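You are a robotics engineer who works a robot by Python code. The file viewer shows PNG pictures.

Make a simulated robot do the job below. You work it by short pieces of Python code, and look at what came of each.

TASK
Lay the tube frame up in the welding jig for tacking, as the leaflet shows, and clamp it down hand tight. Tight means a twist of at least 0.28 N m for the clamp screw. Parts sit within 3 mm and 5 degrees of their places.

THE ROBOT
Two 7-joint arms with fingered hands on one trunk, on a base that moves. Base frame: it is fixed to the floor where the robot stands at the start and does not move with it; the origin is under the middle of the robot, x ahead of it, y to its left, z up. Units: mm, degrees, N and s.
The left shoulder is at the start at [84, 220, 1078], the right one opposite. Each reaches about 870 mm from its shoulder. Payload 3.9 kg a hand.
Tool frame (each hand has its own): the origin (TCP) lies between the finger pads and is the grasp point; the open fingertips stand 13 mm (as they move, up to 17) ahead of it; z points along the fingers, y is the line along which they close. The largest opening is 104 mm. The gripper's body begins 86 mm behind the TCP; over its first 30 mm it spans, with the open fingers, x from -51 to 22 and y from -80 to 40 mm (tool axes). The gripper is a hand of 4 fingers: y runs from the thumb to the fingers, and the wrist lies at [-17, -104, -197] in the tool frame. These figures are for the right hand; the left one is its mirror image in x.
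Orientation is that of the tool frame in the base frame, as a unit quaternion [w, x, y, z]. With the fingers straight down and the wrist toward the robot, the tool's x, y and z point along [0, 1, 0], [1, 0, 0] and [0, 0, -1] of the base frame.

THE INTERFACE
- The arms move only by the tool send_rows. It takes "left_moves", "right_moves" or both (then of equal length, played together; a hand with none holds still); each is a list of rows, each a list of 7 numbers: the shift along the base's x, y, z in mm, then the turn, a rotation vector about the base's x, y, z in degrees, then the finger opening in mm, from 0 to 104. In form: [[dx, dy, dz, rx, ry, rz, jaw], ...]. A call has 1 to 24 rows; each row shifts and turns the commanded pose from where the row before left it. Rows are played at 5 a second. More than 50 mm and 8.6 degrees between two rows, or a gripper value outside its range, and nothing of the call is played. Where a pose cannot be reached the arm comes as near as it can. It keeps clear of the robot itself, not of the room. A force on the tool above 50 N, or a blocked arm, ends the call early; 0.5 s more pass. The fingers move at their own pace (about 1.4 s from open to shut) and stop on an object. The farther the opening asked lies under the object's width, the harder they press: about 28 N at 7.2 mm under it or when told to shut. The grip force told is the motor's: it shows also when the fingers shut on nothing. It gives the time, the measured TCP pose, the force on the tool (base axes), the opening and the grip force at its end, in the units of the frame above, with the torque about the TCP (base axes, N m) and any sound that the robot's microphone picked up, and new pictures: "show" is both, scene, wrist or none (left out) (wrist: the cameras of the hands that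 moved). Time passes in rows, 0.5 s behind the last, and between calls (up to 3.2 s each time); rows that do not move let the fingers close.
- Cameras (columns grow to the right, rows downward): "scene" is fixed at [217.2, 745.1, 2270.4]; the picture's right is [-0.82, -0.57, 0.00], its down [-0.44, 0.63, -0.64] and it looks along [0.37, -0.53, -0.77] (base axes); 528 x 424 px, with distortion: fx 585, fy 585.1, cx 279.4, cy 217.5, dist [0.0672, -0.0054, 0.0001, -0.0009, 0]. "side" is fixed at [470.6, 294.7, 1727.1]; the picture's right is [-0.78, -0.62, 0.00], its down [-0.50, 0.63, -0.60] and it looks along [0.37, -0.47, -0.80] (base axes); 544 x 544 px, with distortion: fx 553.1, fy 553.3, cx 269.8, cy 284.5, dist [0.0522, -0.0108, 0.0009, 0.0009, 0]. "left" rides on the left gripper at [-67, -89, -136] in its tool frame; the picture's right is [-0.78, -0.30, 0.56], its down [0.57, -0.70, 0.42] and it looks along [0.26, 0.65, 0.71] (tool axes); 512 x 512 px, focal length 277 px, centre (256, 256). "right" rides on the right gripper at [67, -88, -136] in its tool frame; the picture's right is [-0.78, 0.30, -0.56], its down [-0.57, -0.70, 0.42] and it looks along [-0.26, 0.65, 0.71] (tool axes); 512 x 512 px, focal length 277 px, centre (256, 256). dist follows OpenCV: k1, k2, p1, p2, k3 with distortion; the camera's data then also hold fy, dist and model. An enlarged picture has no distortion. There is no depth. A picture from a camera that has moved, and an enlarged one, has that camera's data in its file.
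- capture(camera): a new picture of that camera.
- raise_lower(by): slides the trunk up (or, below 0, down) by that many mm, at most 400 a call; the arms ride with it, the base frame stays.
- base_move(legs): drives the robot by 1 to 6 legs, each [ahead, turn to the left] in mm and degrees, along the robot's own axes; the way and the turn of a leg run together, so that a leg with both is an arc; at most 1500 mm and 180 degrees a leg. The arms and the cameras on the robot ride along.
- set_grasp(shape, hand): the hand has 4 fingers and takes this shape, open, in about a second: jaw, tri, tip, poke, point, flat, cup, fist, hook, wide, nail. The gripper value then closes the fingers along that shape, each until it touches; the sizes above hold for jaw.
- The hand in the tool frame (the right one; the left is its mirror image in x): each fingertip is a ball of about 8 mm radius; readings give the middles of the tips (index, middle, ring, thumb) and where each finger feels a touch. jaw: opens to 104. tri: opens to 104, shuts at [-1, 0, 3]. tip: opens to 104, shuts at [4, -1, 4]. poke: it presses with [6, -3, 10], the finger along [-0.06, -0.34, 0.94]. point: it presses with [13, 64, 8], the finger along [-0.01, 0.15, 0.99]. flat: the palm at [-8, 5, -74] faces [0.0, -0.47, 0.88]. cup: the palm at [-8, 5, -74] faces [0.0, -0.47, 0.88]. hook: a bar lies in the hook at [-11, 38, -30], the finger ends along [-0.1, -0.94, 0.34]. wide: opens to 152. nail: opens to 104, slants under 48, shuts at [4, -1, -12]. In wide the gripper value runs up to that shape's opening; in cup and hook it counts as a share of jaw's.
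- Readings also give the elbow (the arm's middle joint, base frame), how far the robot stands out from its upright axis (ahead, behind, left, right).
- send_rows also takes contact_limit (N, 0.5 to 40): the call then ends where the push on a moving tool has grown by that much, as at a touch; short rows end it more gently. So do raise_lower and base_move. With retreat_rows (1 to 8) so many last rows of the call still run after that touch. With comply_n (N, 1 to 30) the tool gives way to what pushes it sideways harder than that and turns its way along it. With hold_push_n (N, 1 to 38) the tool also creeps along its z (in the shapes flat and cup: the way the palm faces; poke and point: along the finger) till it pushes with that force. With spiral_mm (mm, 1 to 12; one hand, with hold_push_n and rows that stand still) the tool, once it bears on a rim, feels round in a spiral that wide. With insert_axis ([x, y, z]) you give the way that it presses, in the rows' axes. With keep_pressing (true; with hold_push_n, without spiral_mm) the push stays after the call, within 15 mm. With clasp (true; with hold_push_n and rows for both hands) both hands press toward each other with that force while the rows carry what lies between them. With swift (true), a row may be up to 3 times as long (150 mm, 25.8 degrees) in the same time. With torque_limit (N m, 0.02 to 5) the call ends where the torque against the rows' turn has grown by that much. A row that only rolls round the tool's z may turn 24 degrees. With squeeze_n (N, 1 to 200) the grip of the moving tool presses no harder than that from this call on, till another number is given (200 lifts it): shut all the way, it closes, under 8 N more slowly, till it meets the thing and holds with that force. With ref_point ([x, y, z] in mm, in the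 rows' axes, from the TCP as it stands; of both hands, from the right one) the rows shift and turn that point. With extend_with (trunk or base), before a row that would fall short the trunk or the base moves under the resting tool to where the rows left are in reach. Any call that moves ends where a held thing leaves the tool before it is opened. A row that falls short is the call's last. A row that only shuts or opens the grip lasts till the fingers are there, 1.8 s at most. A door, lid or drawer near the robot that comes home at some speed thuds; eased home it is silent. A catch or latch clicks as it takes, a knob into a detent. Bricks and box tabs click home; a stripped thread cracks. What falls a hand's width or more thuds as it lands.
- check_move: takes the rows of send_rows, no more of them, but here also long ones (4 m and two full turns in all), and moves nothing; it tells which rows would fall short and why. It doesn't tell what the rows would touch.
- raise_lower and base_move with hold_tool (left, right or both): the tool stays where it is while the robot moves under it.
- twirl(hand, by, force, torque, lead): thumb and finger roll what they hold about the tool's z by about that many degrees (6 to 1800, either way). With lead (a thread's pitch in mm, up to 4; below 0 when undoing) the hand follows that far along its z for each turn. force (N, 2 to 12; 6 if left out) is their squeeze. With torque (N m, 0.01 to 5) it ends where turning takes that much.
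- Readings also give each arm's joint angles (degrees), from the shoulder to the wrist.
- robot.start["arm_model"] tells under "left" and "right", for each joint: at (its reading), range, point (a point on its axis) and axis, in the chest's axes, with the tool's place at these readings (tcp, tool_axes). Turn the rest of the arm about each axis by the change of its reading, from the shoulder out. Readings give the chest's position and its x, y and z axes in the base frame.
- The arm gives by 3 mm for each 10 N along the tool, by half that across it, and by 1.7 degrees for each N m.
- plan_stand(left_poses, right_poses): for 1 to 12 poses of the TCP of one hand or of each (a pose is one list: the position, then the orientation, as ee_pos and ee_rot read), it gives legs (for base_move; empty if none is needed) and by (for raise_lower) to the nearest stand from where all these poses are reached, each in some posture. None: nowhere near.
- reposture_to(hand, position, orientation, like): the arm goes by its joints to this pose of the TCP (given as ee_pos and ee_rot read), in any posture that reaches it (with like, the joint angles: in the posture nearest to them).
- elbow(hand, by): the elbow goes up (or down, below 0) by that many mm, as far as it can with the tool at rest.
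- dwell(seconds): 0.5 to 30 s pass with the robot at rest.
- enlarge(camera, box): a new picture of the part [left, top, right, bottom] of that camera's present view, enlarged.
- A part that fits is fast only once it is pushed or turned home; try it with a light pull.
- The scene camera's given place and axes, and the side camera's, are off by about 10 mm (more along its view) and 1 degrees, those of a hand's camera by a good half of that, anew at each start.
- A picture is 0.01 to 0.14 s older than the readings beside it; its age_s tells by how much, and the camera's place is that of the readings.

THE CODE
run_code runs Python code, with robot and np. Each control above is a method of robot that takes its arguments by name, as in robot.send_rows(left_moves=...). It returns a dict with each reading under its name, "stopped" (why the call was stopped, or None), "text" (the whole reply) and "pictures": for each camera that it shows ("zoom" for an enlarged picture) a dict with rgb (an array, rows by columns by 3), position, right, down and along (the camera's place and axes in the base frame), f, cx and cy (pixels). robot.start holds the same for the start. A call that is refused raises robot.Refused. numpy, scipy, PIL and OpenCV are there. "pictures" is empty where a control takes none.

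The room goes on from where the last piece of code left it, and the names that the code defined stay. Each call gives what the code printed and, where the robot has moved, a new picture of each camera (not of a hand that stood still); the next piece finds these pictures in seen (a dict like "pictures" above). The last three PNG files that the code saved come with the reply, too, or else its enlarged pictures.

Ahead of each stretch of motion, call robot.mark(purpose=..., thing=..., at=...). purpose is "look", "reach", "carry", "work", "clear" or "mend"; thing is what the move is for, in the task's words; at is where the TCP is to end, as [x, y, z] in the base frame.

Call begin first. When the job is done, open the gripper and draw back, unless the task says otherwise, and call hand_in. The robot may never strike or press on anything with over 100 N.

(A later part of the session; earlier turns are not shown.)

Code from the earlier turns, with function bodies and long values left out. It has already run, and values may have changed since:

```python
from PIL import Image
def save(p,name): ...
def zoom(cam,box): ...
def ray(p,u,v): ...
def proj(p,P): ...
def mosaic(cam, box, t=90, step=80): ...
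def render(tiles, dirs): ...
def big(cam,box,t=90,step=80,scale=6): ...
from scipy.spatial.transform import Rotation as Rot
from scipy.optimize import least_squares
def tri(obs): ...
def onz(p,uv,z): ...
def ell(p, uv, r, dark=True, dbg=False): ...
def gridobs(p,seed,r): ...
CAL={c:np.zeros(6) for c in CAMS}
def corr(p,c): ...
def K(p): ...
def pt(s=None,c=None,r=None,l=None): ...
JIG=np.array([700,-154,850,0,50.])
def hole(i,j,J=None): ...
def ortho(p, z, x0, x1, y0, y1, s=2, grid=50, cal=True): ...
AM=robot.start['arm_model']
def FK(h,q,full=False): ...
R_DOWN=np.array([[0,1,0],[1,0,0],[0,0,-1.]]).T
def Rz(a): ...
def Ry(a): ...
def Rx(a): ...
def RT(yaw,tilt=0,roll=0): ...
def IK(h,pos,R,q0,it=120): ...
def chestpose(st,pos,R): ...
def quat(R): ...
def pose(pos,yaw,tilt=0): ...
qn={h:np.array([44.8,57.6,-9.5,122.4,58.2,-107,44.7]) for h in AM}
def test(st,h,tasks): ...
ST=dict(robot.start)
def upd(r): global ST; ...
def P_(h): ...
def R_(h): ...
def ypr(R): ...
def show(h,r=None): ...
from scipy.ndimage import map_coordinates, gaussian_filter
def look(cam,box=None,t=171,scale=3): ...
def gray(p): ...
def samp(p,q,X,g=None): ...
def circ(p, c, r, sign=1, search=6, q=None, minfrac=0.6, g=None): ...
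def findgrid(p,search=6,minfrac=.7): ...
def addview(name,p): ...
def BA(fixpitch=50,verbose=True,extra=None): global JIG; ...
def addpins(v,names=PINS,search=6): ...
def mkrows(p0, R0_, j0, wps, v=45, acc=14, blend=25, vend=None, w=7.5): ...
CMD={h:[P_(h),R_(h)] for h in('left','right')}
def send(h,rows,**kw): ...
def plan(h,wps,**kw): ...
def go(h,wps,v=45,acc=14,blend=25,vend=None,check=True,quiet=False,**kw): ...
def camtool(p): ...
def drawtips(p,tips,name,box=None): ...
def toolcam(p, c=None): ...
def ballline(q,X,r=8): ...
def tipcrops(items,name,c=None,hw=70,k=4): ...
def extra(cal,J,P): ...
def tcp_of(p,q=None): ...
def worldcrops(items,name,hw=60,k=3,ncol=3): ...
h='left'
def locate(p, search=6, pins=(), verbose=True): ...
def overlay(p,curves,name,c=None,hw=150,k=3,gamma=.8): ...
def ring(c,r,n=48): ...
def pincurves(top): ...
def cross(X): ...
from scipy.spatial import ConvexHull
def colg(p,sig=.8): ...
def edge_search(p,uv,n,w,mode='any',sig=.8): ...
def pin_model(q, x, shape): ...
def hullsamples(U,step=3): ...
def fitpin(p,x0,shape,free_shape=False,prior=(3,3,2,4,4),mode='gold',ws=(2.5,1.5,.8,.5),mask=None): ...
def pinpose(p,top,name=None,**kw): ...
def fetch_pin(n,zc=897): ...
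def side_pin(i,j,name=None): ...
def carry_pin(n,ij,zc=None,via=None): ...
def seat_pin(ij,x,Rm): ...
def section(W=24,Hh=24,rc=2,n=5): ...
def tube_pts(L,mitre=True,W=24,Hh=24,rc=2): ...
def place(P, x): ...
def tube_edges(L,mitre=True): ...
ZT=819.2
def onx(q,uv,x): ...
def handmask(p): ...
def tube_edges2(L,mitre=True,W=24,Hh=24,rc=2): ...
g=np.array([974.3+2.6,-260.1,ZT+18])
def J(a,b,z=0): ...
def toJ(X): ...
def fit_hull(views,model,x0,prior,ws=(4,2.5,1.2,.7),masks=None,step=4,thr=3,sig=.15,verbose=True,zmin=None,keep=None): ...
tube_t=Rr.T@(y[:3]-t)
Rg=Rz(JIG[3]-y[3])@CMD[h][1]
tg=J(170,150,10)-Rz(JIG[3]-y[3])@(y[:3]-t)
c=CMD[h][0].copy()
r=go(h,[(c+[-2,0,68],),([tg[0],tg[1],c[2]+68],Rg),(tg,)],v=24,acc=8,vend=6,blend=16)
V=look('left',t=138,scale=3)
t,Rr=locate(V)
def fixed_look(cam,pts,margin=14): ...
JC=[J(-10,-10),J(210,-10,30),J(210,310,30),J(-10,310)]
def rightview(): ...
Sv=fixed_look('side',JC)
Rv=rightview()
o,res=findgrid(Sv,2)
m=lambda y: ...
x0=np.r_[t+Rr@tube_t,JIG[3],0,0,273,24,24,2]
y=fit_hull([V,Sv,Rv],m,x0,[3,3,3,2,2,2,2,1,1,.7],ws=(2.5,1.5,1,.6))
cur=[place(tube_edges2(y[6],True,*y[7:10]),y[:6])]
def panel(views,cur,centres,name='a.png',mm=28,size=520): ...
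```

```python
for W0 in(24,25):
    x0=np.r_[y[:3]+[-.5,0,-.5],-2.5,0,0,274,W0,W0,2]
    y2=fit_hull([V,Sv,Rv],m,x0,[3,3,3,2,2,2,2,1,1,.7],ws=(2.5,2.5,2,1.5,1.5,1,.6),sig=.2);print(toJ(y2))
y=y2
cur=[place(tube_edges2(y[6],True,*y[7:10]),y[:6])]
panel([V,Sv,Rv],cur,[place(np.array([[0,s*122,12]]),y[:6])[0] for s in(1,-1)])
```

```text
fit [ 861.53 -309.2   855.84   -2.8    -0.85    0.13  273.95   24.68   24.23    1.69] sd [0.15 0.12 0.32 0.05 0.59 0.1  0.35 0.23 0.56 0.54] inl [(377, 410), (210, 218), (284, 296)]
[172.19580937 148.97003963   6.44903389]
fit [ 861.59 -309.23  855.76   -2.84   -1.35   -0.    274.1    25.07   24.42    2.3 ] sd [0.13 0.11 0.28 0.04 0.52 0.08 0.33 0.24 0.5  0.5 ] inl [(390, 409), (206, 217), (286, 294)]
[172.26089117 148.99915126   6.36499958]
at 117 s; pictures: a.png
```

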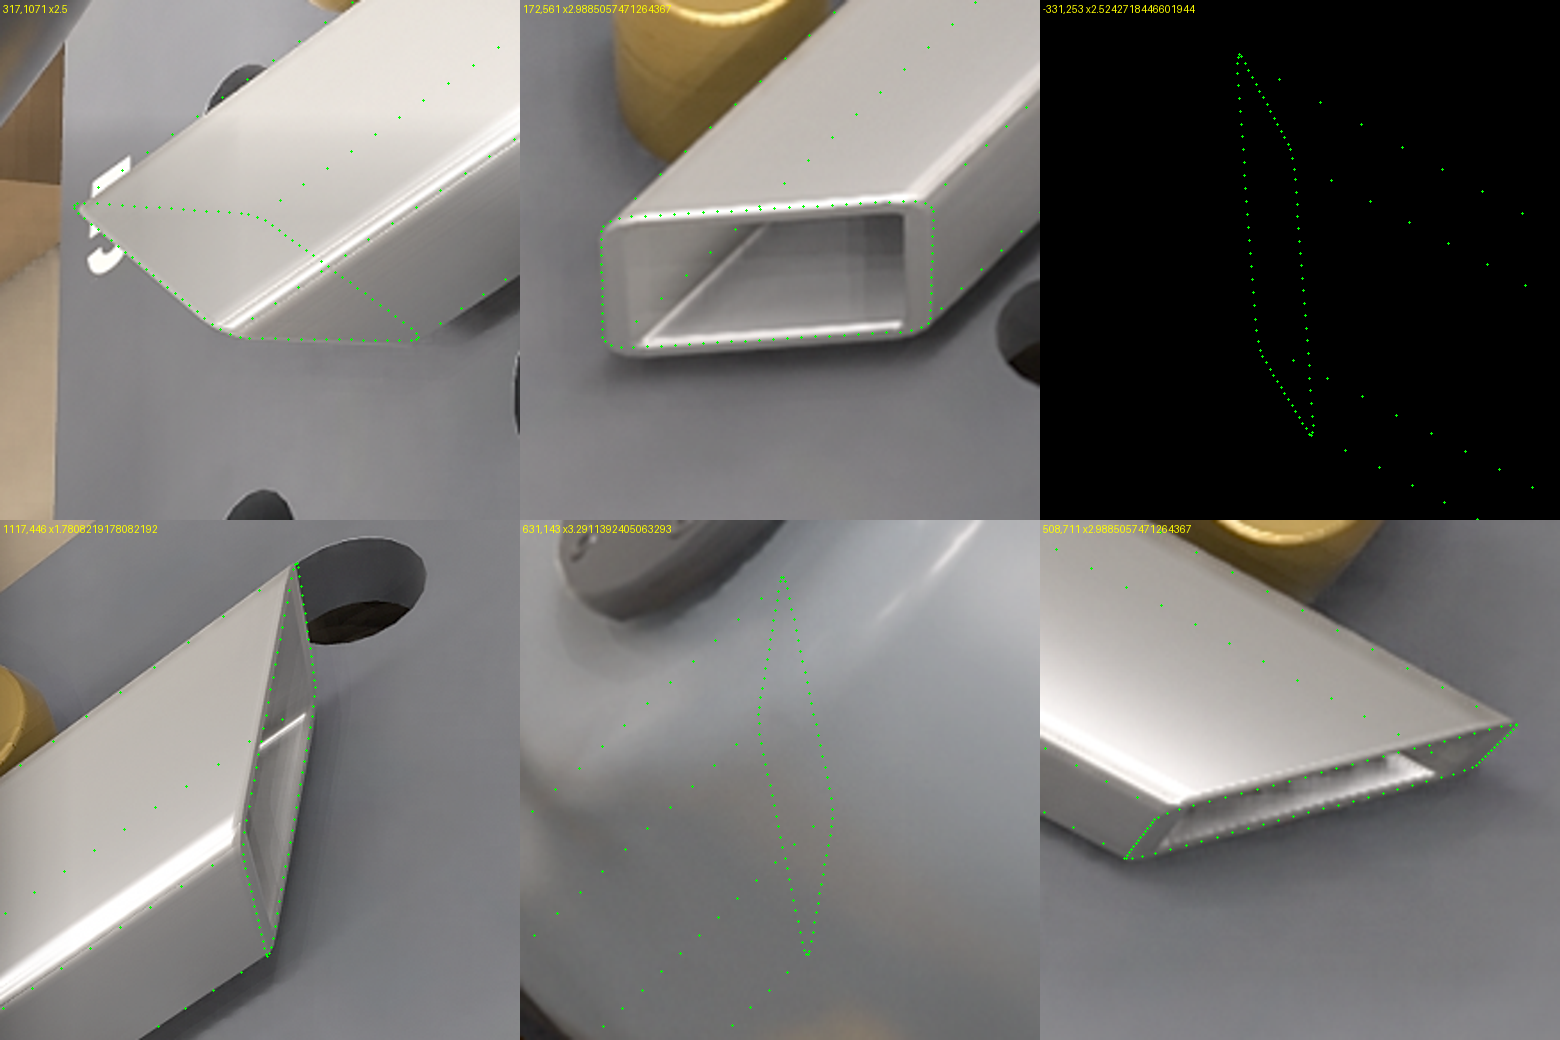

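```python
def tubemodel(L,mit=True): return lambda y:place(tube_pts(L,mit,25,25,2.5),y[:6])
def set_down(h,y,target,yaw,hmid=2.5,limit=6,extra=2.5,v=2.5):
    # y: pose of the held part now; target: its bottom centre when laid
    c=CMD[h][0].copy();dR=Rz(yaw-y[3]);e=np.array(target)+dR@(c-y[:3])
    r=go(h,[(e+[0,0,hmid],dR@CMD[h][1]),(e-[0,0,extra],)],v=v,acc=v,blend=1.5,contact_limit=limit)
    return r
y[2]-=.3
r=set_down(h,y,J(175.3,150),JIG[3])
V=look('left',t=138,scale=3);t,Rr=locate(V)
Sv=fixed_look('side',JC);Rv=rightview()
y=fit_hull([V,Sv,Rv],tubemodel(274.5),np.r_[J(175.3,150),JIG[3],0,0],[2,2,.4,1,.5,.2],ws=(2,1.5,1,.6),sig=.2,zmin=JIG[2]+5);print(toJ(y),y[3]-JIG[3])
panel([V,Sv,Rv],[place(tube_edges2(274.5,True,25,25,2.5),y[:6])],[place(np.array([[0,s*122,12]]),y[:6])[0] for s in(1,-1)])
```

```text
t=118.4 left pos [ 859.7 -311.3  871.1] ypr [-4.3  -0.08  0.08] F [0.2, -1.1, -1.1] T [0.05, -0.02, 0.0] gap 24.0 grip 24.2 stop None
    left_fingertips: [[-8.9, 19.9, 3.0], [10.8, 19.1, 4.0], [30.7, -5.1, -63.5], [-0.5, -15.9, 1.4]]
    left_touch: [[-8.4, 14.4, 3.4], [12.1, 13.5, 2.9], -, [-0.4, -10.9, 2.1]]
    left_joint angles: [48.8, 21.8, -57.9, 93.2, 18.6, -82.7, 68.1]
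    left joints allow a turn about the tool's z of: [130.0, -70.0]
located: n 7 rms px 0.09 own [-0.09 -0.06 -0.    1.04  0.55 -0.97] sd [0.21 0.21 0.1 ] tcp [ 861.83 -312.25  869.76] ypr [-4.27 -0.1   0.02] tcp-cmd [-0.91 -1.38  2.36]
located: n 9 rms px 0.07 own [ 0.02 -0.05 -0.03 -0.71 -0.15 -0.38] sd [0.56 0.58 0.38] tcp [ 806.1  -485.35 1211.54] ypr [-3.39 -0.14 -0.08] tcp-cmd [-0.8   0.45 -0.16]
fit [ 863.99 -310.14  848.22   -3.39   -0.13   -0.2 ] sd [0.18 0.27 0.18 0.06 0.48 0.11] inl [(214, 215), (96, 100), (146, 148)]
[174.71264077 149.76887806  -1.16919883] -0.10034351873494751
at 118 s; pictures: scene, left, side, a.png
```

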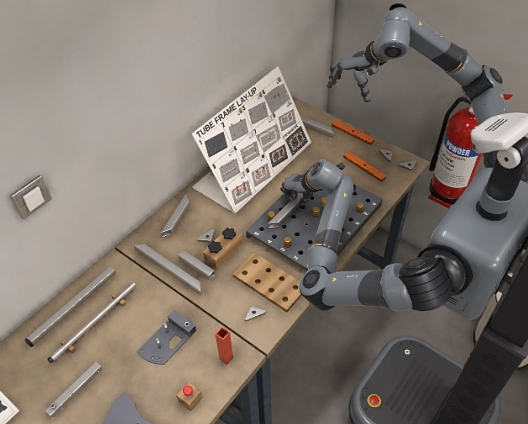

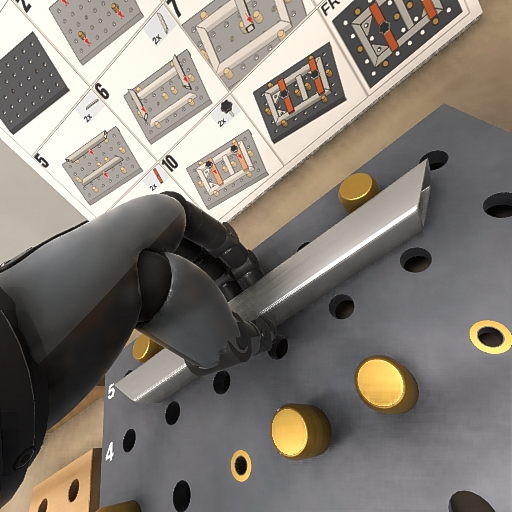

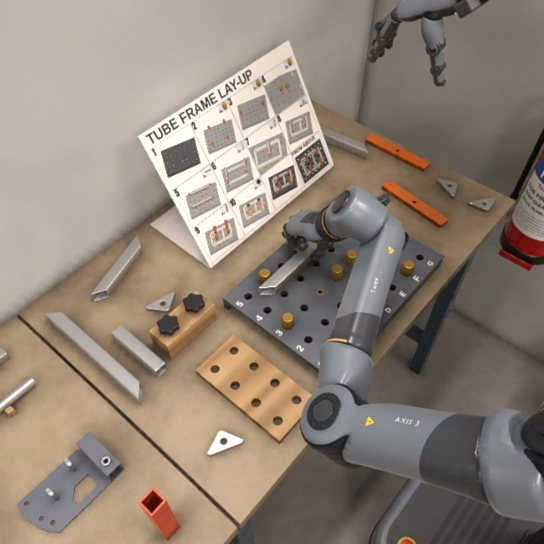

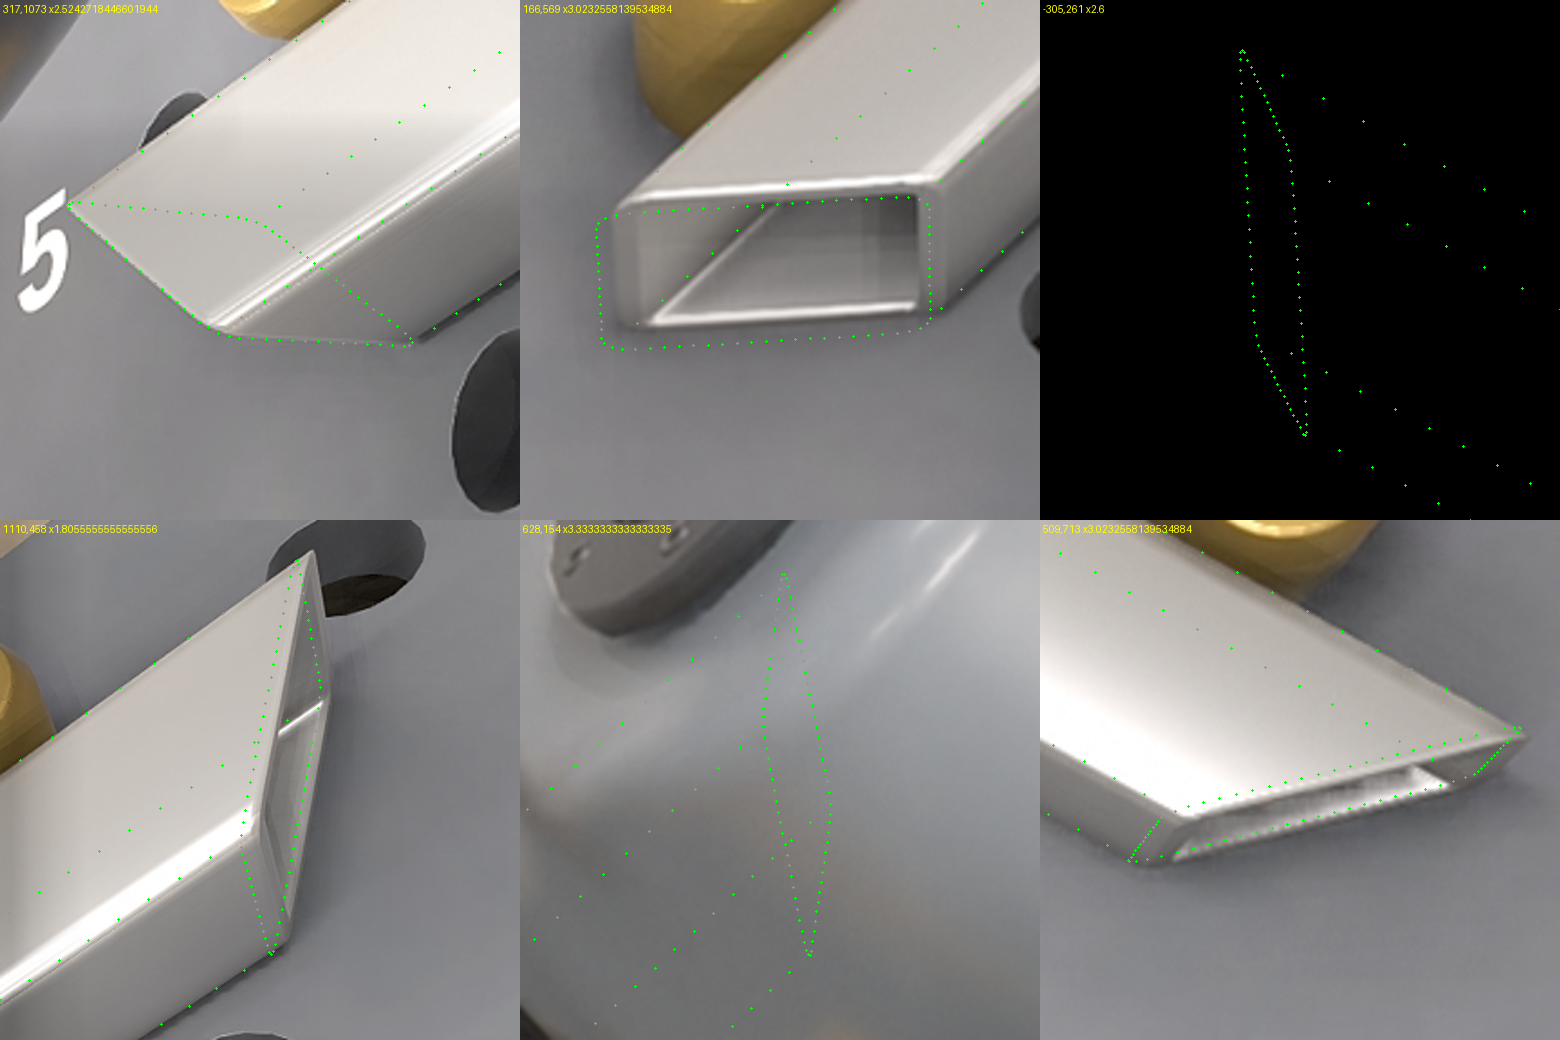

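```python
def JV(a,b,z=0): return Rz(JIG[3])@np.array([a,-b,z])
def tube_lines(L,mit=True,W=25,Hh=25):
    # straight edges with the outward normals of their two faces, local frame
    k=1 if mit else 0;E=[];rc=2.5
    for s in(1,-1):
        ne=np.array([-k,s,0.]);ne/=np.linalg.norm(ne);u=lambda v:s*(L/2-(W/2-v)*k)
        a,b=W/2-rc,-W/2+rc
        E.append((np.array([a,u(a),Hh]),np.array([b,u(b),Hh]),ne,np.array([0,0,1.])))
        for v in(W/2,-W/2): E.append((np.array([v,u(v),Hh-rc]),np.array([v,u(v),rc+1]),ne,np.array([np.sign(v),0,0.])))
    return E
def score_b(views,y,L,mit=True,rng=4):
    # edge strength of the end faces as the tube is shifted along its length
    out=[];ds=np.arange(-rng,rng+.01,.2)
    for p in views:
        q=K(p);mk=handmask(p) if 'tcp' in p else None;cg=colg(p)
        for ie,(A,B,n1,n2) in enumerate(tube_lines(L,mit)):
            X=place(np.linspace(A,B,14),y);R=Rz(y[3]);vd=q['position']-X.mean(0)
            if (R@n1)@vd<0 and (R@n2)@vd<0: continue
            uv=proj(q,X);Hh,Ww=p['rgb'].shape[:2]
            if (uv<15).any() or (uv[:,0]>Ww-15).any() or (uv[:,1]>Hh-15).any() or (mk is not None and not mk(uv).all()): continue
            U=proj(q,X[None]+(R@[0,1,0])*ds[:,None,None])
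            I=np.stack([map_coordinates(c,[U[...,1],U[...,0]],order=1) for c in cg],-1).mean(1)
            D=np.linalg.norm(np.gradient(I,axis=0),axis=1);pk=[i for i in range(1,len(D)-1) if D[i]>D[i-1] and D[i]>=D[i+1] and D[i]>max(1,.4*D.max())]
            print(p['cam'],'end',ie//3,['top','out','in'][ie%3],'sil' if (R@n1)@vd<0 or (R@n2)@vd<0 else 'int',[(round(ds[i],1),round(float(D[i]),1)) for i in pk])
y=fit_hull([V,Sv,Rv],tubemodel(274.5),np.r_[J(174.7,151.6),JIG[3],0,0],[1,1,.4,1,.5,.2],ws=(1.2,1,.6),sig=.2,zmin=JIG[2]+5);print(toJ(y),y[3]-JIG[3])
score_b([V,Sv,Rv],y,274.5)
e=JV(175.6-toJ(y)[0],150-toJ(y)[1]);print(e)
r=send(h,[[e[0]/2,e[1]/2,0,0,0,0,6]]*2);show(h,r)
t0=t.copy();V=look('left',t=138,scale=3);t,Rr=locate(V);print(t-t0)
Sv=fixed_look('side',JC);Rv=rightview()
y=fit_hull([V,Sv,Rv],tubemodel(274.5),np.r_[y[:3]+t-t0,JIG[3],0,0],[1,1,.4,1,.5,.2],ws=(1.2,1,.6),sig=.2,zmin=JIG[2]+5);print(toJ(y),y[3]-JIG[3])
panel([V,Sv,Rv],[place(tube_edges2(274.5,True,25,25,2.5),y[:6])],[place(np.array([[0,s*122,12]]),y[:6])[0] for s in(1,-1)])
```

```text
fit [ 863.3  -311.69  849.25   -3.33   -0.1    -0.12] sd [0.23 0.15 0.17 0.06 0.43 0.08] inl [(219, 220), (106, 110), (144, 148)]
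[174.10585035 151.3506142   -0.14009429] -0.04045760786360608
left end 0 top sil [(np.float64(0.0), 29.2)]
left end 0 in sil [(np.float64(-1.0), 2.2), (np.float64(0.0), 2.6)]
left end 1 top int [(np.float64(0.0), 42.5)]
left end 1 out sil [(np.float64(0.0), 28.3)]
left end 1 in int [(np.float64(-1.0), 3.2), (np.float64(0.0), 6.1)]
side end 0 top int [(np.float64(-1.8), 18.9), (np.float64(-0.2), 34.5)]
side end 0 out sil [(np.float64(-0.4), 3.5)]
side end 0 in int [(np.float64(-0.2), 1.7)]
side end 1 top sil []
side end 1 in sil []
right end 1 top int [(np.float64(0.2), 30.1)]
right end 1 out sil [(np.float64(0.0), 5.9), (np.float64(1.4), 4.4), (np.float64(3.0), 5.8), (np.float64(3.6), 6.1)]
right end 1 in int [(np.float64(-2.6), 4.5), (np.float64(-1.8), 11.1), (np.float64(-0.2), 4.5)]
[1.56919856 1.26263922 0.        ]
t=119.1 left pos [ 860.7 -310.5  871. ] ypr [-4.3   0.01  0.16] F [-0.5, -0.5, 0.8] T [0.01, 0.02, -0.03] gap 24.0 grip 24.0 stop None
    left_fingertips: [[-9.0, 18.4, 3.3], [10.8, 19.1, 4.0], [30.7, -5.1, -63.5], [-0.5, -15.9, 1.4]]
    left_touch: [[-8.9, 14.3, 2.9], [11.5, 14.1, 3.4], -, [0.0, -11.1, 1.9]]
    left_joint angles: [48.8, 21.8, -57.8, 92.9, 18.8, -82.6, 67.9]
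    left joints allow a turn about the tool's z of: [130.0, -80.0]
located: n 7 rms px 0.09 own [-0.05 -0.03  0.06  1.34 -1.61 -0.85] sd [0.2  0.2  0.09] tcp [ 862.87 -311.52  869.66] ypr [-4.26 -0.16  0.05] tcp-cmd [-1.44 -1.91  2.26]
[ 1.03791877  0.73248194 -0.1032961 ]
located: n 8 rms px 0.1 own [ 0.05  0.01 -0.03 -0.12 -0.31  0.86] sd [0.54 0.61 0.38] tcp [ 806.17 -485.98 1211.72] ypr [-3.39 -0.06  0.02] tcp-cmd [-0.73 -0.18  0.02]
fit [ 864.18 -310.73  849.22   -3.29    0.21   -0.08] sd [0.13 0.17 0.14 0.08 0.35 0.12] inl [(221, 221), (104, 109), (142, 143)]
[174.93342095 150.33942208  -0.17114519] 0.00034404168727908413
at 119 s; pictures: scene, side, a.png
```

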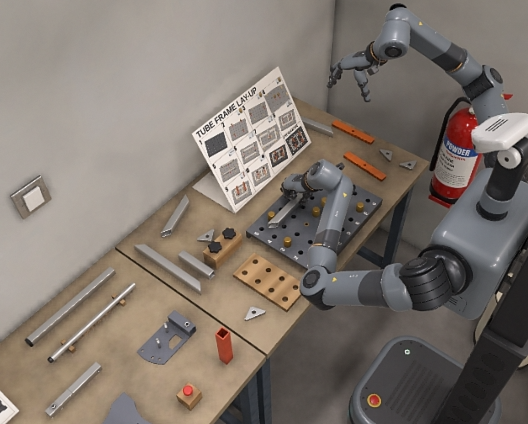

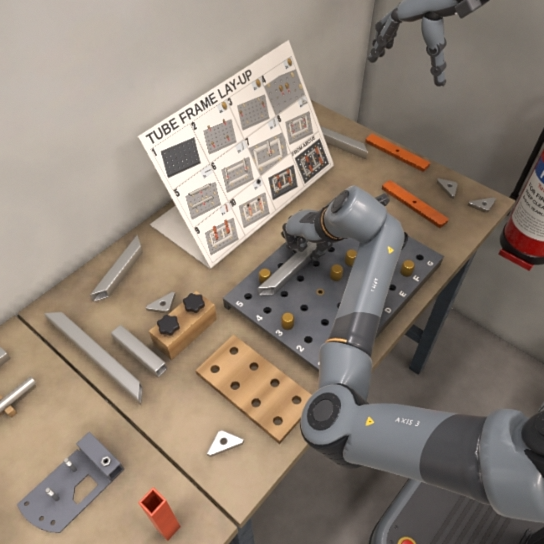

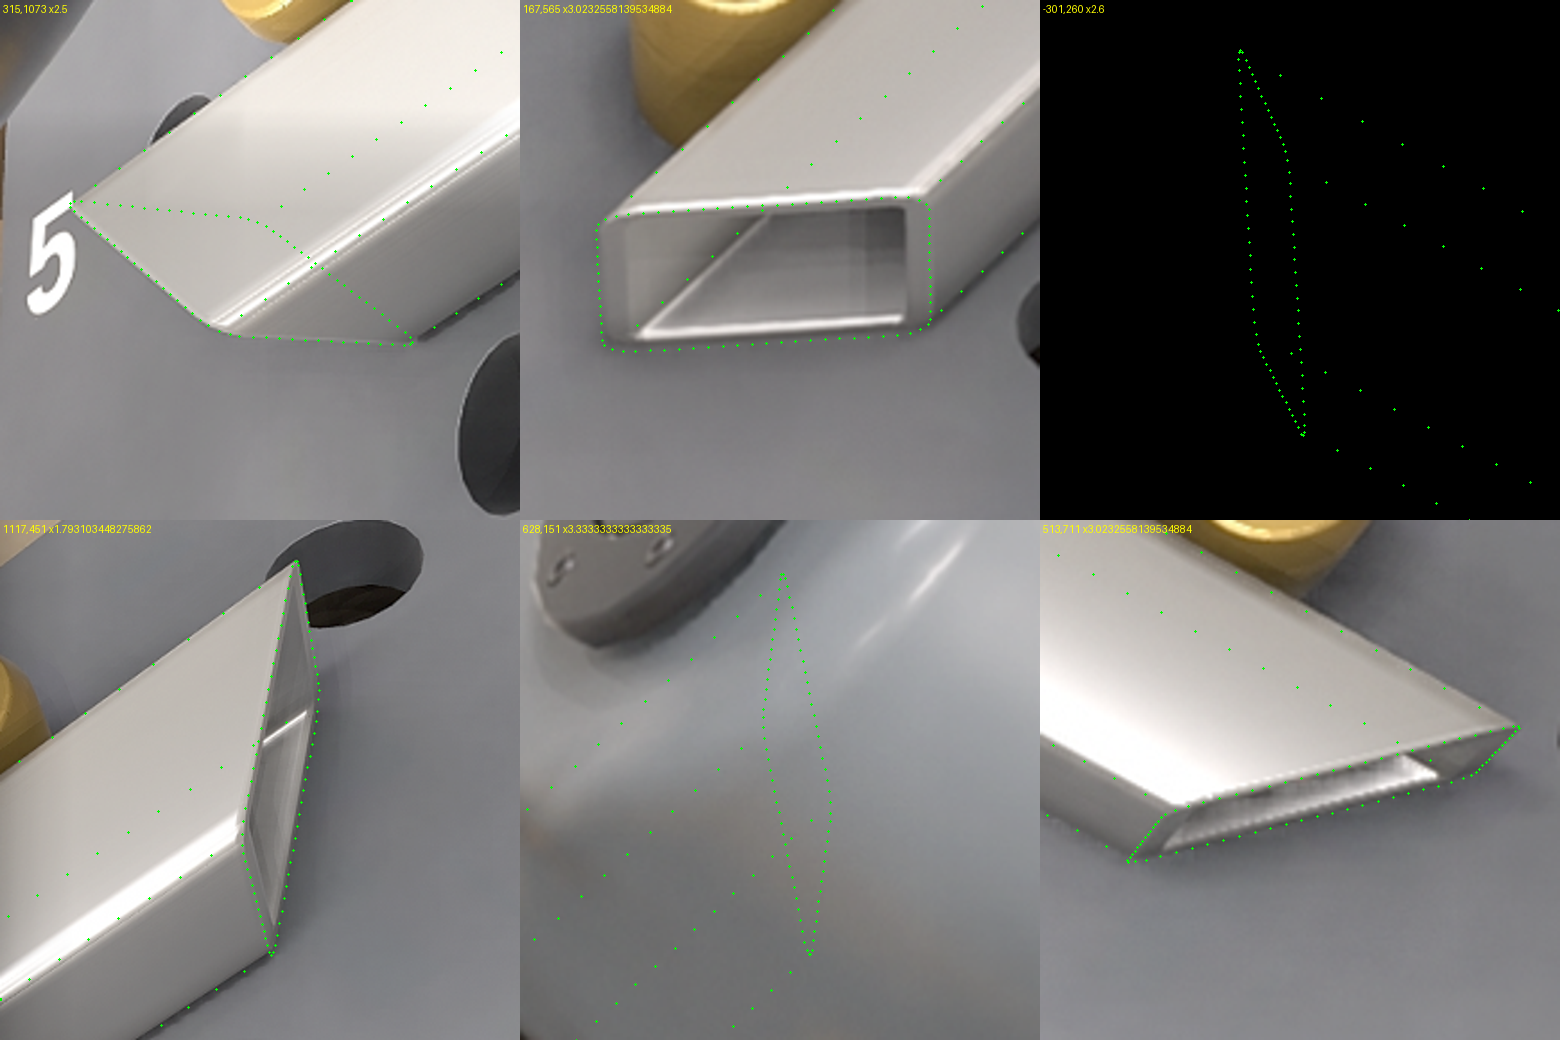

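```python
TUBES={'far':y.copy()}
b=dict(zoom('scene',[330,300,528,424]),cam='scene');save(b,'a.png');print(b['rgb'].shape)
ql=np.array(ST['left_joint angles'])
def ev(st,h,tasks,q0=None):
    out=[]
    for n,pos,yaw in tasks:
        q,e,m=IK(h,*chestpose(st,pos,RT(yaw)),qn[h] if q0 is None else q0);_,_,P,_=FK(h,q,True)
        out.append((n,round(e),round(m),int(q[3]),int(q[5]),int(P[5][0])))
    return out
TLft=[('L2',(1051,98,837),-93),('L2up',(1051,98,900),-93),('L2p',J(25,150,18),-3),('L2pup',J(25,150,60),-3),('S1',(1161,-67,837),14),('S1p',J(100,275,18),-93),('X',(990,47,837),-93),('Xp',J(100,175,18),-93)]
for st in[(330,-235,-18,100),(350,-241,-15,100),(380,-241,-3,100),(380,-241,-3,130),(380,-200,-10,100),(360,-200,-10,100)]:
    print(st,ev(st,'left',TLft))
TR=[('S2',(1029,-677,837),94),('S2p',J(100,25,18),87),('bar2',(892,-727,837),87)]
for st in[(380,-241,-3,100),(400,-250,0,100),(420,-250,0,100),(400,-250,8,100),(420,-250,0,50)]:
    print(st,ev(st,'right',TR),ev(st,'left',TLft[4:]))
```

```text
(425, 528, 3)
(330, -235, -18, 100) [('L2', 22, 22, 68, -93, 532), ('L2up', 8, 16, 28, -99, 567), ('L2p', 0, 4, 138, -110, 281), ('L2pup', 17, 1, 143, -112, 292), ('S1', 0, 53, 58, -61, 640), ('S1p', 0, 31, 113, -65, 479), ('X', 0, 28, 67, -86, 529), ('Xp', 0, 19, 124, -68, 454)]
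(350, -241, -15, 100) [('L2', 10, 7, 9, -95, 577), ('L2up', 0, 17, 32, -97, 584), ('L2p', 0, 3, 137, -112, 262), ('L2pup', 24, 1, 143, -114, 277), ('S1', 0, 52, 63, -63, 638), ('S1p', 0, 29, 114, -66, 461), ('X', 0, 29, 71, -85, 538), ('Xp', 0, 18, 126, -69, 440)]
(380, -241, -3, 100) [('L2', 11, 22, 38, -92, 655), ('L2up', 0, 19, 30, -96, 669), ('L2p', 0, 5, 135, -110, 232), ('L2pup', 4, 1, 143, -103, 235), ('S1', 0, 52, 57, -62, 666), ('S1p', 0, 35, 108, -64, 428), ('X', 0, 30, 71, -85, 610), ('Xp', 0, 22, 121, -68, 428)]
(380, -241, -3, 130) [('L2', 189, 2, 3, -90, 699), ('L2up', 2, 14, 16, -95, 666), ('L2p', 0, 8, 129, -107, 232), ('L2pup', 0, 5, 138, -109, 232), ('S1', 0, 49, 52, -57, 666), ('S1p', 0, 38, 106, -62, 428), ('X', 0, 31, 67, -84, 610), ('Xp', 0, 25, 119, -66, 428)]
(380, -200, -10, 100) [('L2', 0, 26, 50, -89, 612), ('L2up', 0, 24, 57, -91, 612), ('L2p', 0, 6, 136, -108, 241), ('L2pup', 0, 2, 141, -99, 241), ('S1', 0, 48, 66, -66, 643), ('S1p', 0, 36, 107, -63, 440), ('X', 0, 32, 82, -82, 561), ('Xp', 0, 21, 122, -67, 428)]
(360, -200, -10, 100) [('L2', 0, 24, 34, -91, 632), ('L2up', 0, 22, 46, -93, 632), ('L2p', 0, 8, 134, -107, 261), ('L2pup', 0, 4, 139, -99, 261), ('S1', 0, 51, 57, -63, 663), ('S1p', 0, 39, 104, -63, 459), ('X', 0, 32, 75, -83, 581), ('Xp', 0, 25, 119, -67, 448)]
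(380, -241, -3, 100) [('S2', 1131, 1, 3, -114, 226), ('S2p', 0, 24, 120, -68, 429), ('bar2', 0, 23, 63, -91, 553)] [('S1', 0, 52, 57, -62, 666), ('S1p', 0, 35, 108, -64, 428), ('X', 0, 30, 71, -85, 610), ('Xp', 0, 22, 121, -68, 428)]
(400, -250, 0, 100) [('S2', 54, 16, 22, -98, 644), ('S2p', 0, 19, 125, -68, 407), ('bar2', 0, 25, 74, -89, 503)] [('S1', 0, 51, 61, -63, 655), ('S1p', 0, 33, 110, -64, 404), ('X', 0, 30, 73, -85, 612), ('Xp', 0, 20, 123, -68, 410)]
(420, -250, 0, 100) [('S2', 1, 17, 20, -98, 632), ('S2p', 0, 15, 128, -70, 387), ('bar2', 0, 26, 79, -89, 483)] [('S1', 0, 49, 68, -66, 635), ('S1p', 0, 30, 114, -65, 384), ('X', 0, 31, 80, -84, 592), ('Xp', 0, 17, 127, -69, 390)]
(400, -250, 8, 100) [('S2', 0, 16, 22, -98, 572), ('S2p', 0, 12, 131, -70, 398), ('bar2', 0, 26, 77, -89, 417)] [('S1', 0, 38, 44, -57, 673), ('S1p', 0, 35, 103, -62, 389), ('X', 0, 29, 63, -85, 661), ('Xp', 0, 27, 117, -67, 409)]
(420, -250, 0, 50) [('S2', 0, 17, 38, -98, 633), ('S2p', 0, 12, 132, -73, 387), ('bar2', 0, 24, 82, -90, 483)] [('S1', 0, 44, 74, -71, 635), ('S1p', 0, 27, 117, -68, 384), ('X', 0, 29, 84, -86, 592), ('Xp', 0, 14, 130, -72, 390)]
at 119 s; pictures: a.png
```

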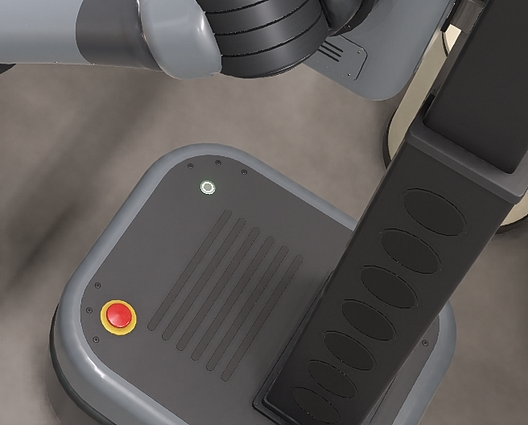

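```python
def RT(yaw,tilt=0,roll=0): return Rz(yaw)@Ry(-tilt)@Rx(roll)@R_DOWN
RL2=RT(-92.9,0,-10);print('tool z',RL2[:,2],'tool x',RL2[:,0])
st=(381,-249,-3.5,100)
def evR(st,h,tasks,q0=None):
    for n,pos,R in tasks:
        q,e,m=IK(h,*chestpose(st,pos,R),qn[h] if q0 is None else q0,it=200);_,_,P,_=FK(h,q,True)
        print(n,h,'e',round(e),'m',round(m),q.round().astype(int),'elbow',(Rz(st[2])@P[3]+[st[0],st[1],1071+st[3]]).round(),'wrist(chest)',P[5].round())
evR(st,'left',[('L2',(1059,100,838),RL2),('L2p',J(25,150,19),RT(-3.3,0,-10)),('L2pup',J(25,150,58),RT(-3.3,0,-10)),('S1',(1153,-34,837),RT(14)),('S1p',J(134,275,18),RT(-93.3))])
evR(st,'right',[('S2',(995,-679,838),RT(94,0,10)),('S2p',J(66,25,19),RT(86.7,0,10))])
```

```text
tool z [-0.1734258   0.00878537 -0.98480775] tool x [ 0.98354657 -0.04982432 -0.17364818]
L2 left e 1330 m 1 [ 169   -8   12    3  151 -114 -171] elbow [ 478. -233. 1430.] wrist(chest) [ 180. -249.  463.]
L2p left e 0 m 10 [ -4  12 -65 134 -28 -95  59] elbow [455.   6. 883.] wrist(chest) [ 231.   18. -112.]
L2pup left e 0 m 8 [  -7    3  -64  136  -32 -100   50] elbow [441. -39. 881.] wrist(chest) [231.  18. -73.]
S1 left e 0 m 53 [ 49  34 -43  63  28 -62  52] elbow [ 714.   63. 1035.] wrist(chest) [ 653.  246. -137.]
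S1p left e 0 m 40 [ 53  23 -62 104  64 -64  -9] elbow [ 724.    1. 1024.] wrist(chest) [ 462.  -52. -107.]
S2 right e 1116 m 1 [ 169  -22  -38    3   90 -109 -171] elbow [ 475. -215. 1355.] wrist(chest) [204. 297. 398.]
S2p right e 0 m 24 [ 44  34 -58 120  72 -68  -7] elbow [ 654. -600. 1009.] wrist(chest) [ 428.  -11. -112.]
at 119 s; pictures: none, as the robot has not moved
```

```python
def IK(h,pos,R,q0,it=120):
    rg=np.array(AM[h]['range']).copy();rg[3,0]=15;q=np.array(q0,float);mid=rg.mean(1);half=(rg[:,1]-rg[:,0])/2
    for k in range(it):
        p,Rt,P,A=FK(h,q,True)
        e=np.r_[pos-p,200*Rot.from_matrix(R@Rt.T).as_rotvec()]
        J_=np.r_[np.cross(A,p-P).T,200*A.T]
        n=np.linalg.norm(e);e2=e*min(1,30/max(n,1e-9))
        Jp=J_.T@np.linalg.inv(J_@J_.T+400*np.eye(6))
        z=-((q-mid)/half)**7*0.08
        dq=Jp@e2+(np.eye(7)-np.linalg.pinv(J_)@J_)@z*(k<it-25)
        dq*=min(1,.12/np.abs(dq).max())
        q=np.clip(q+np.degrees(dq),rg[:,0]+1,rg[:,1]-1)
        if n<.05 and np.abs(dq).max()<3e-4:break
    return q,n,np.min(np.minimum(q-rg[:,0],rg[:,1]-q))
RL2=RT(-92.9,0,10);print('tool z',RL2[:,2],'tool x',RL2[:,0])
for st in[(381,-249,-3.5,100),(395,-250,-3.5,100)]:
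    evR(st,'left',[('L2',(1059,100,838),RL2),('L2p',J(25,150,19),RT(-3.3,0,10)),('L2pup',J(25,150,58),RT(-3.3,0,10)),('S1',(1153,-34,837),RT(14)),('S1p',J(134,275,18),RT(-93.3))])
    evR(st,'right',[('S2',(995,-679,838),RT(94,0,-10)),('S2p',J(66,25,19),RT(86.7,0,-10))])
```

```text
tool z [ 0.1734258  -0.00878537 -0.98480775] tool x [ 0.98354657 -0.04982432  0.17364818]
L2 left e 0 m 28 [ 52  48 -29  43  96 -85 -99] elbow [ 708.  122. 1086.] wrist(chest) [ 637.  494. -136.]
L2p left e 0 m 6 [  96   27 -108  138   49  -95  135] elbow [ 774.  -43. 1218.] wrist(chest) [ 232.  -50. -106.]
L2pup left e 0 m 2 [ 105   29 -105  142   58  -91  135] elbow [ 764.  -45. 1271.] wrist(chest) [232. -50. -67.]
S1 left e 0 m 48 [ 49  34 -43  63  28 -62  53] elbow [ 714.   64. 1036.] wrist(chest) [ 653.  246. -137.]
S1p left e 0 m 40 [ 53  23 -62 104  64 -64  -9] elbow [ 724.    1. 1025.] wrist(chest) [ 462.  -52. -107.]
S2 right e 0 m 26 [  53   49  -33   43  100  -89 -107] elbow [ 660. -660. 1093.] wrist(chest) [ 635. -498. -136.]
S2p right e 0 m 14 [ 39  35 -64 130  44 -67  -4] elbow [ 630. -608.  989.] wrist(chest) [ 359.  -12. -106.]
L2 left e 0 m 31 [ 47  51 -28  52  98 -84 -96] elbow [ 702.  141. 1078.] wrist(chest) [ 623.  494. -136.]
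L2p left e 0 m 4 [  97   25 -108  140   50  -95  138] elbow [ 787.  -55. 1224.] wrist(chest) [ 218.  -50. -106.]
L2pup left e 2 m 1 [ 107   28 -105  143   59  -91  138] elbow [ 777.  -56. 1276.] wrist(chest) [219. -51. -67.]
S1 left e 0 m 51 [ 46  36 -42  68  27 -64  54] elbow [ 718.   76. 1030.] wrist(chest) [ 639.  246. -137.]
S1p left e 0 m 37 [ 53  24 -63 107  63 -64  -7] elbow [ 736.    5. 1022.] wrist(chest) [ 448.  -52. -107.]
S2 right e 0 m 27 [  48   53  -32   52  102  -88 -103] elbow [ 652. -680. 1086.] wrist(chest) [ 621. -497. -136.]
S2p right e 0 m 12 [ 38  35 -65 132  41 -68  -2] elbow [ 639. -610.  986.] wrist(chest) [ 345.  -12. -106.]
at 119 s; pictures: none, as the robot has not moved
```

```python
robot.mark(purpose='clear',thing='far long tube, let go',at=[863,-311,925])
r=send(h,[[0,0,0,0,0,0,38]])
CMD[h][0]=t+[0,0,-1.5]
robot.mark(purpose='reach',thing='second long tube',at=[1059,100,838])
c=CMD[h][0].copy()
r=go(h,[([c[0],c[1],925],),([915,70,930],RL2,36)],v=45,acc=12,blend=25)
Sv=fixed_look('side',JC);Rv=rightview()
y=fit_hull([Sv,Rv],tubemodel(274.5),TUBES['far'],[1,1,.2,1,.2,.1],ws=(1.2,1,.6),sig=.2,zmin=JIG[2]+5);print(toJ(y),y[3]-JIG[3]);TUBES['far']=y
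panel([Sv,Rv],[place(tube_edges2(274.5,True,25,25,2.5),y[:6])],[place(np.array([[0,s*122,12]]),y[:6])[0] for s in(1,-1)])
def drive(legs,**kw):
    b0=np.array(ST['robot x, y, heading']);p0={k:(P_(k),R_(k)) for k in CMD}
    r=upd(robot.base_move(legs=legs,**kw))
    for k in CMD:
        CMD[k]=[CMD[k][0]+P_(k)-p0[k][0],R_(k)@p0[k][1].T@CMD[k][1]]
    print('base',ST['robot x, y, heading'],ST['chest position'],r['stopped']);return r
r=drive([[118,0]]);show(h,r)
V=look('left',t=138,scale=3);t,Rr=locate(V);save(V,'b.png')
```

```text
t=124.2 left pos [911.4  72.4 931.7] ypr [-93.1    0.05  10.33] F [-0.1, -0.3, -0.5] T [-0.01, -0.01, 0.0] gap 35.8 grip 0.2 stop None
    left_fingertips: [[-9.1, 25.9, 4.1], [11.2, 25.4, 4.0], [29.7, -7.1, -54.3], [0.2, -26.6, 2.4]]
    left_joint angles: [47.5, 59.1, -28.2, 69.1, 102.3, -85.2, -82.1]
    left joints allow a turn about the tool's z of: [100.0, -230.0]
located: n 12 rms px 0.09 own [ 0.04  0.02 -0.05 -0.35 -0.47  0.94] sd [0.49 0.57 0.37] tcp [ 806.54 -485.54 1211.64] ypr [-3.39 -0.05 -0.03] tcp-cmd [-0.36  0.26 -0.06]
fit [ 864.51 -310.86  849.24   -3.3     0.2    -0.07] sd [0.15 0.26 0.17 0.06 0.2  0.08] inl [(209, 209), (200, 200)]
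[175.27175152 150.45414879  -0.15064967] -0.0059577156436438905
base [371.7, -248.6, -3.6] [370.2, -249.1, 1174.2] None
t=126.1 left pos [1030.3   65.2  932.3] ypr [-92.98   0.15  10.32] F [0.3, 0.7, 0.2] T [-0.03, 0.01, 0.0] gap 35.8 grip 0.0 stop None
    left_fingertips: [[-9.1, 25.9, 4.1], [11.2, 25.4, 4.0], [29.7, -7.1, -54.3], [0.2, -26.6, 2.4]]
    left_joint angles: [47.5, 59.1, -28.3, 69.2, 102.2, -85.2, -81.9]
located: n 6 rms px 0.12 own [-0.06 -0.   -0.01 -0.37  2.93 -1.05] sd [0.46 0.45 0.57] tcp [1031.97   64.17  929.64] ypr [-93.07   0.13  10.26] tcp-cmd [-1.93  1.37 -0.96]
at 126 s; pictures: scene, right, left, side, a.png, b.png
```

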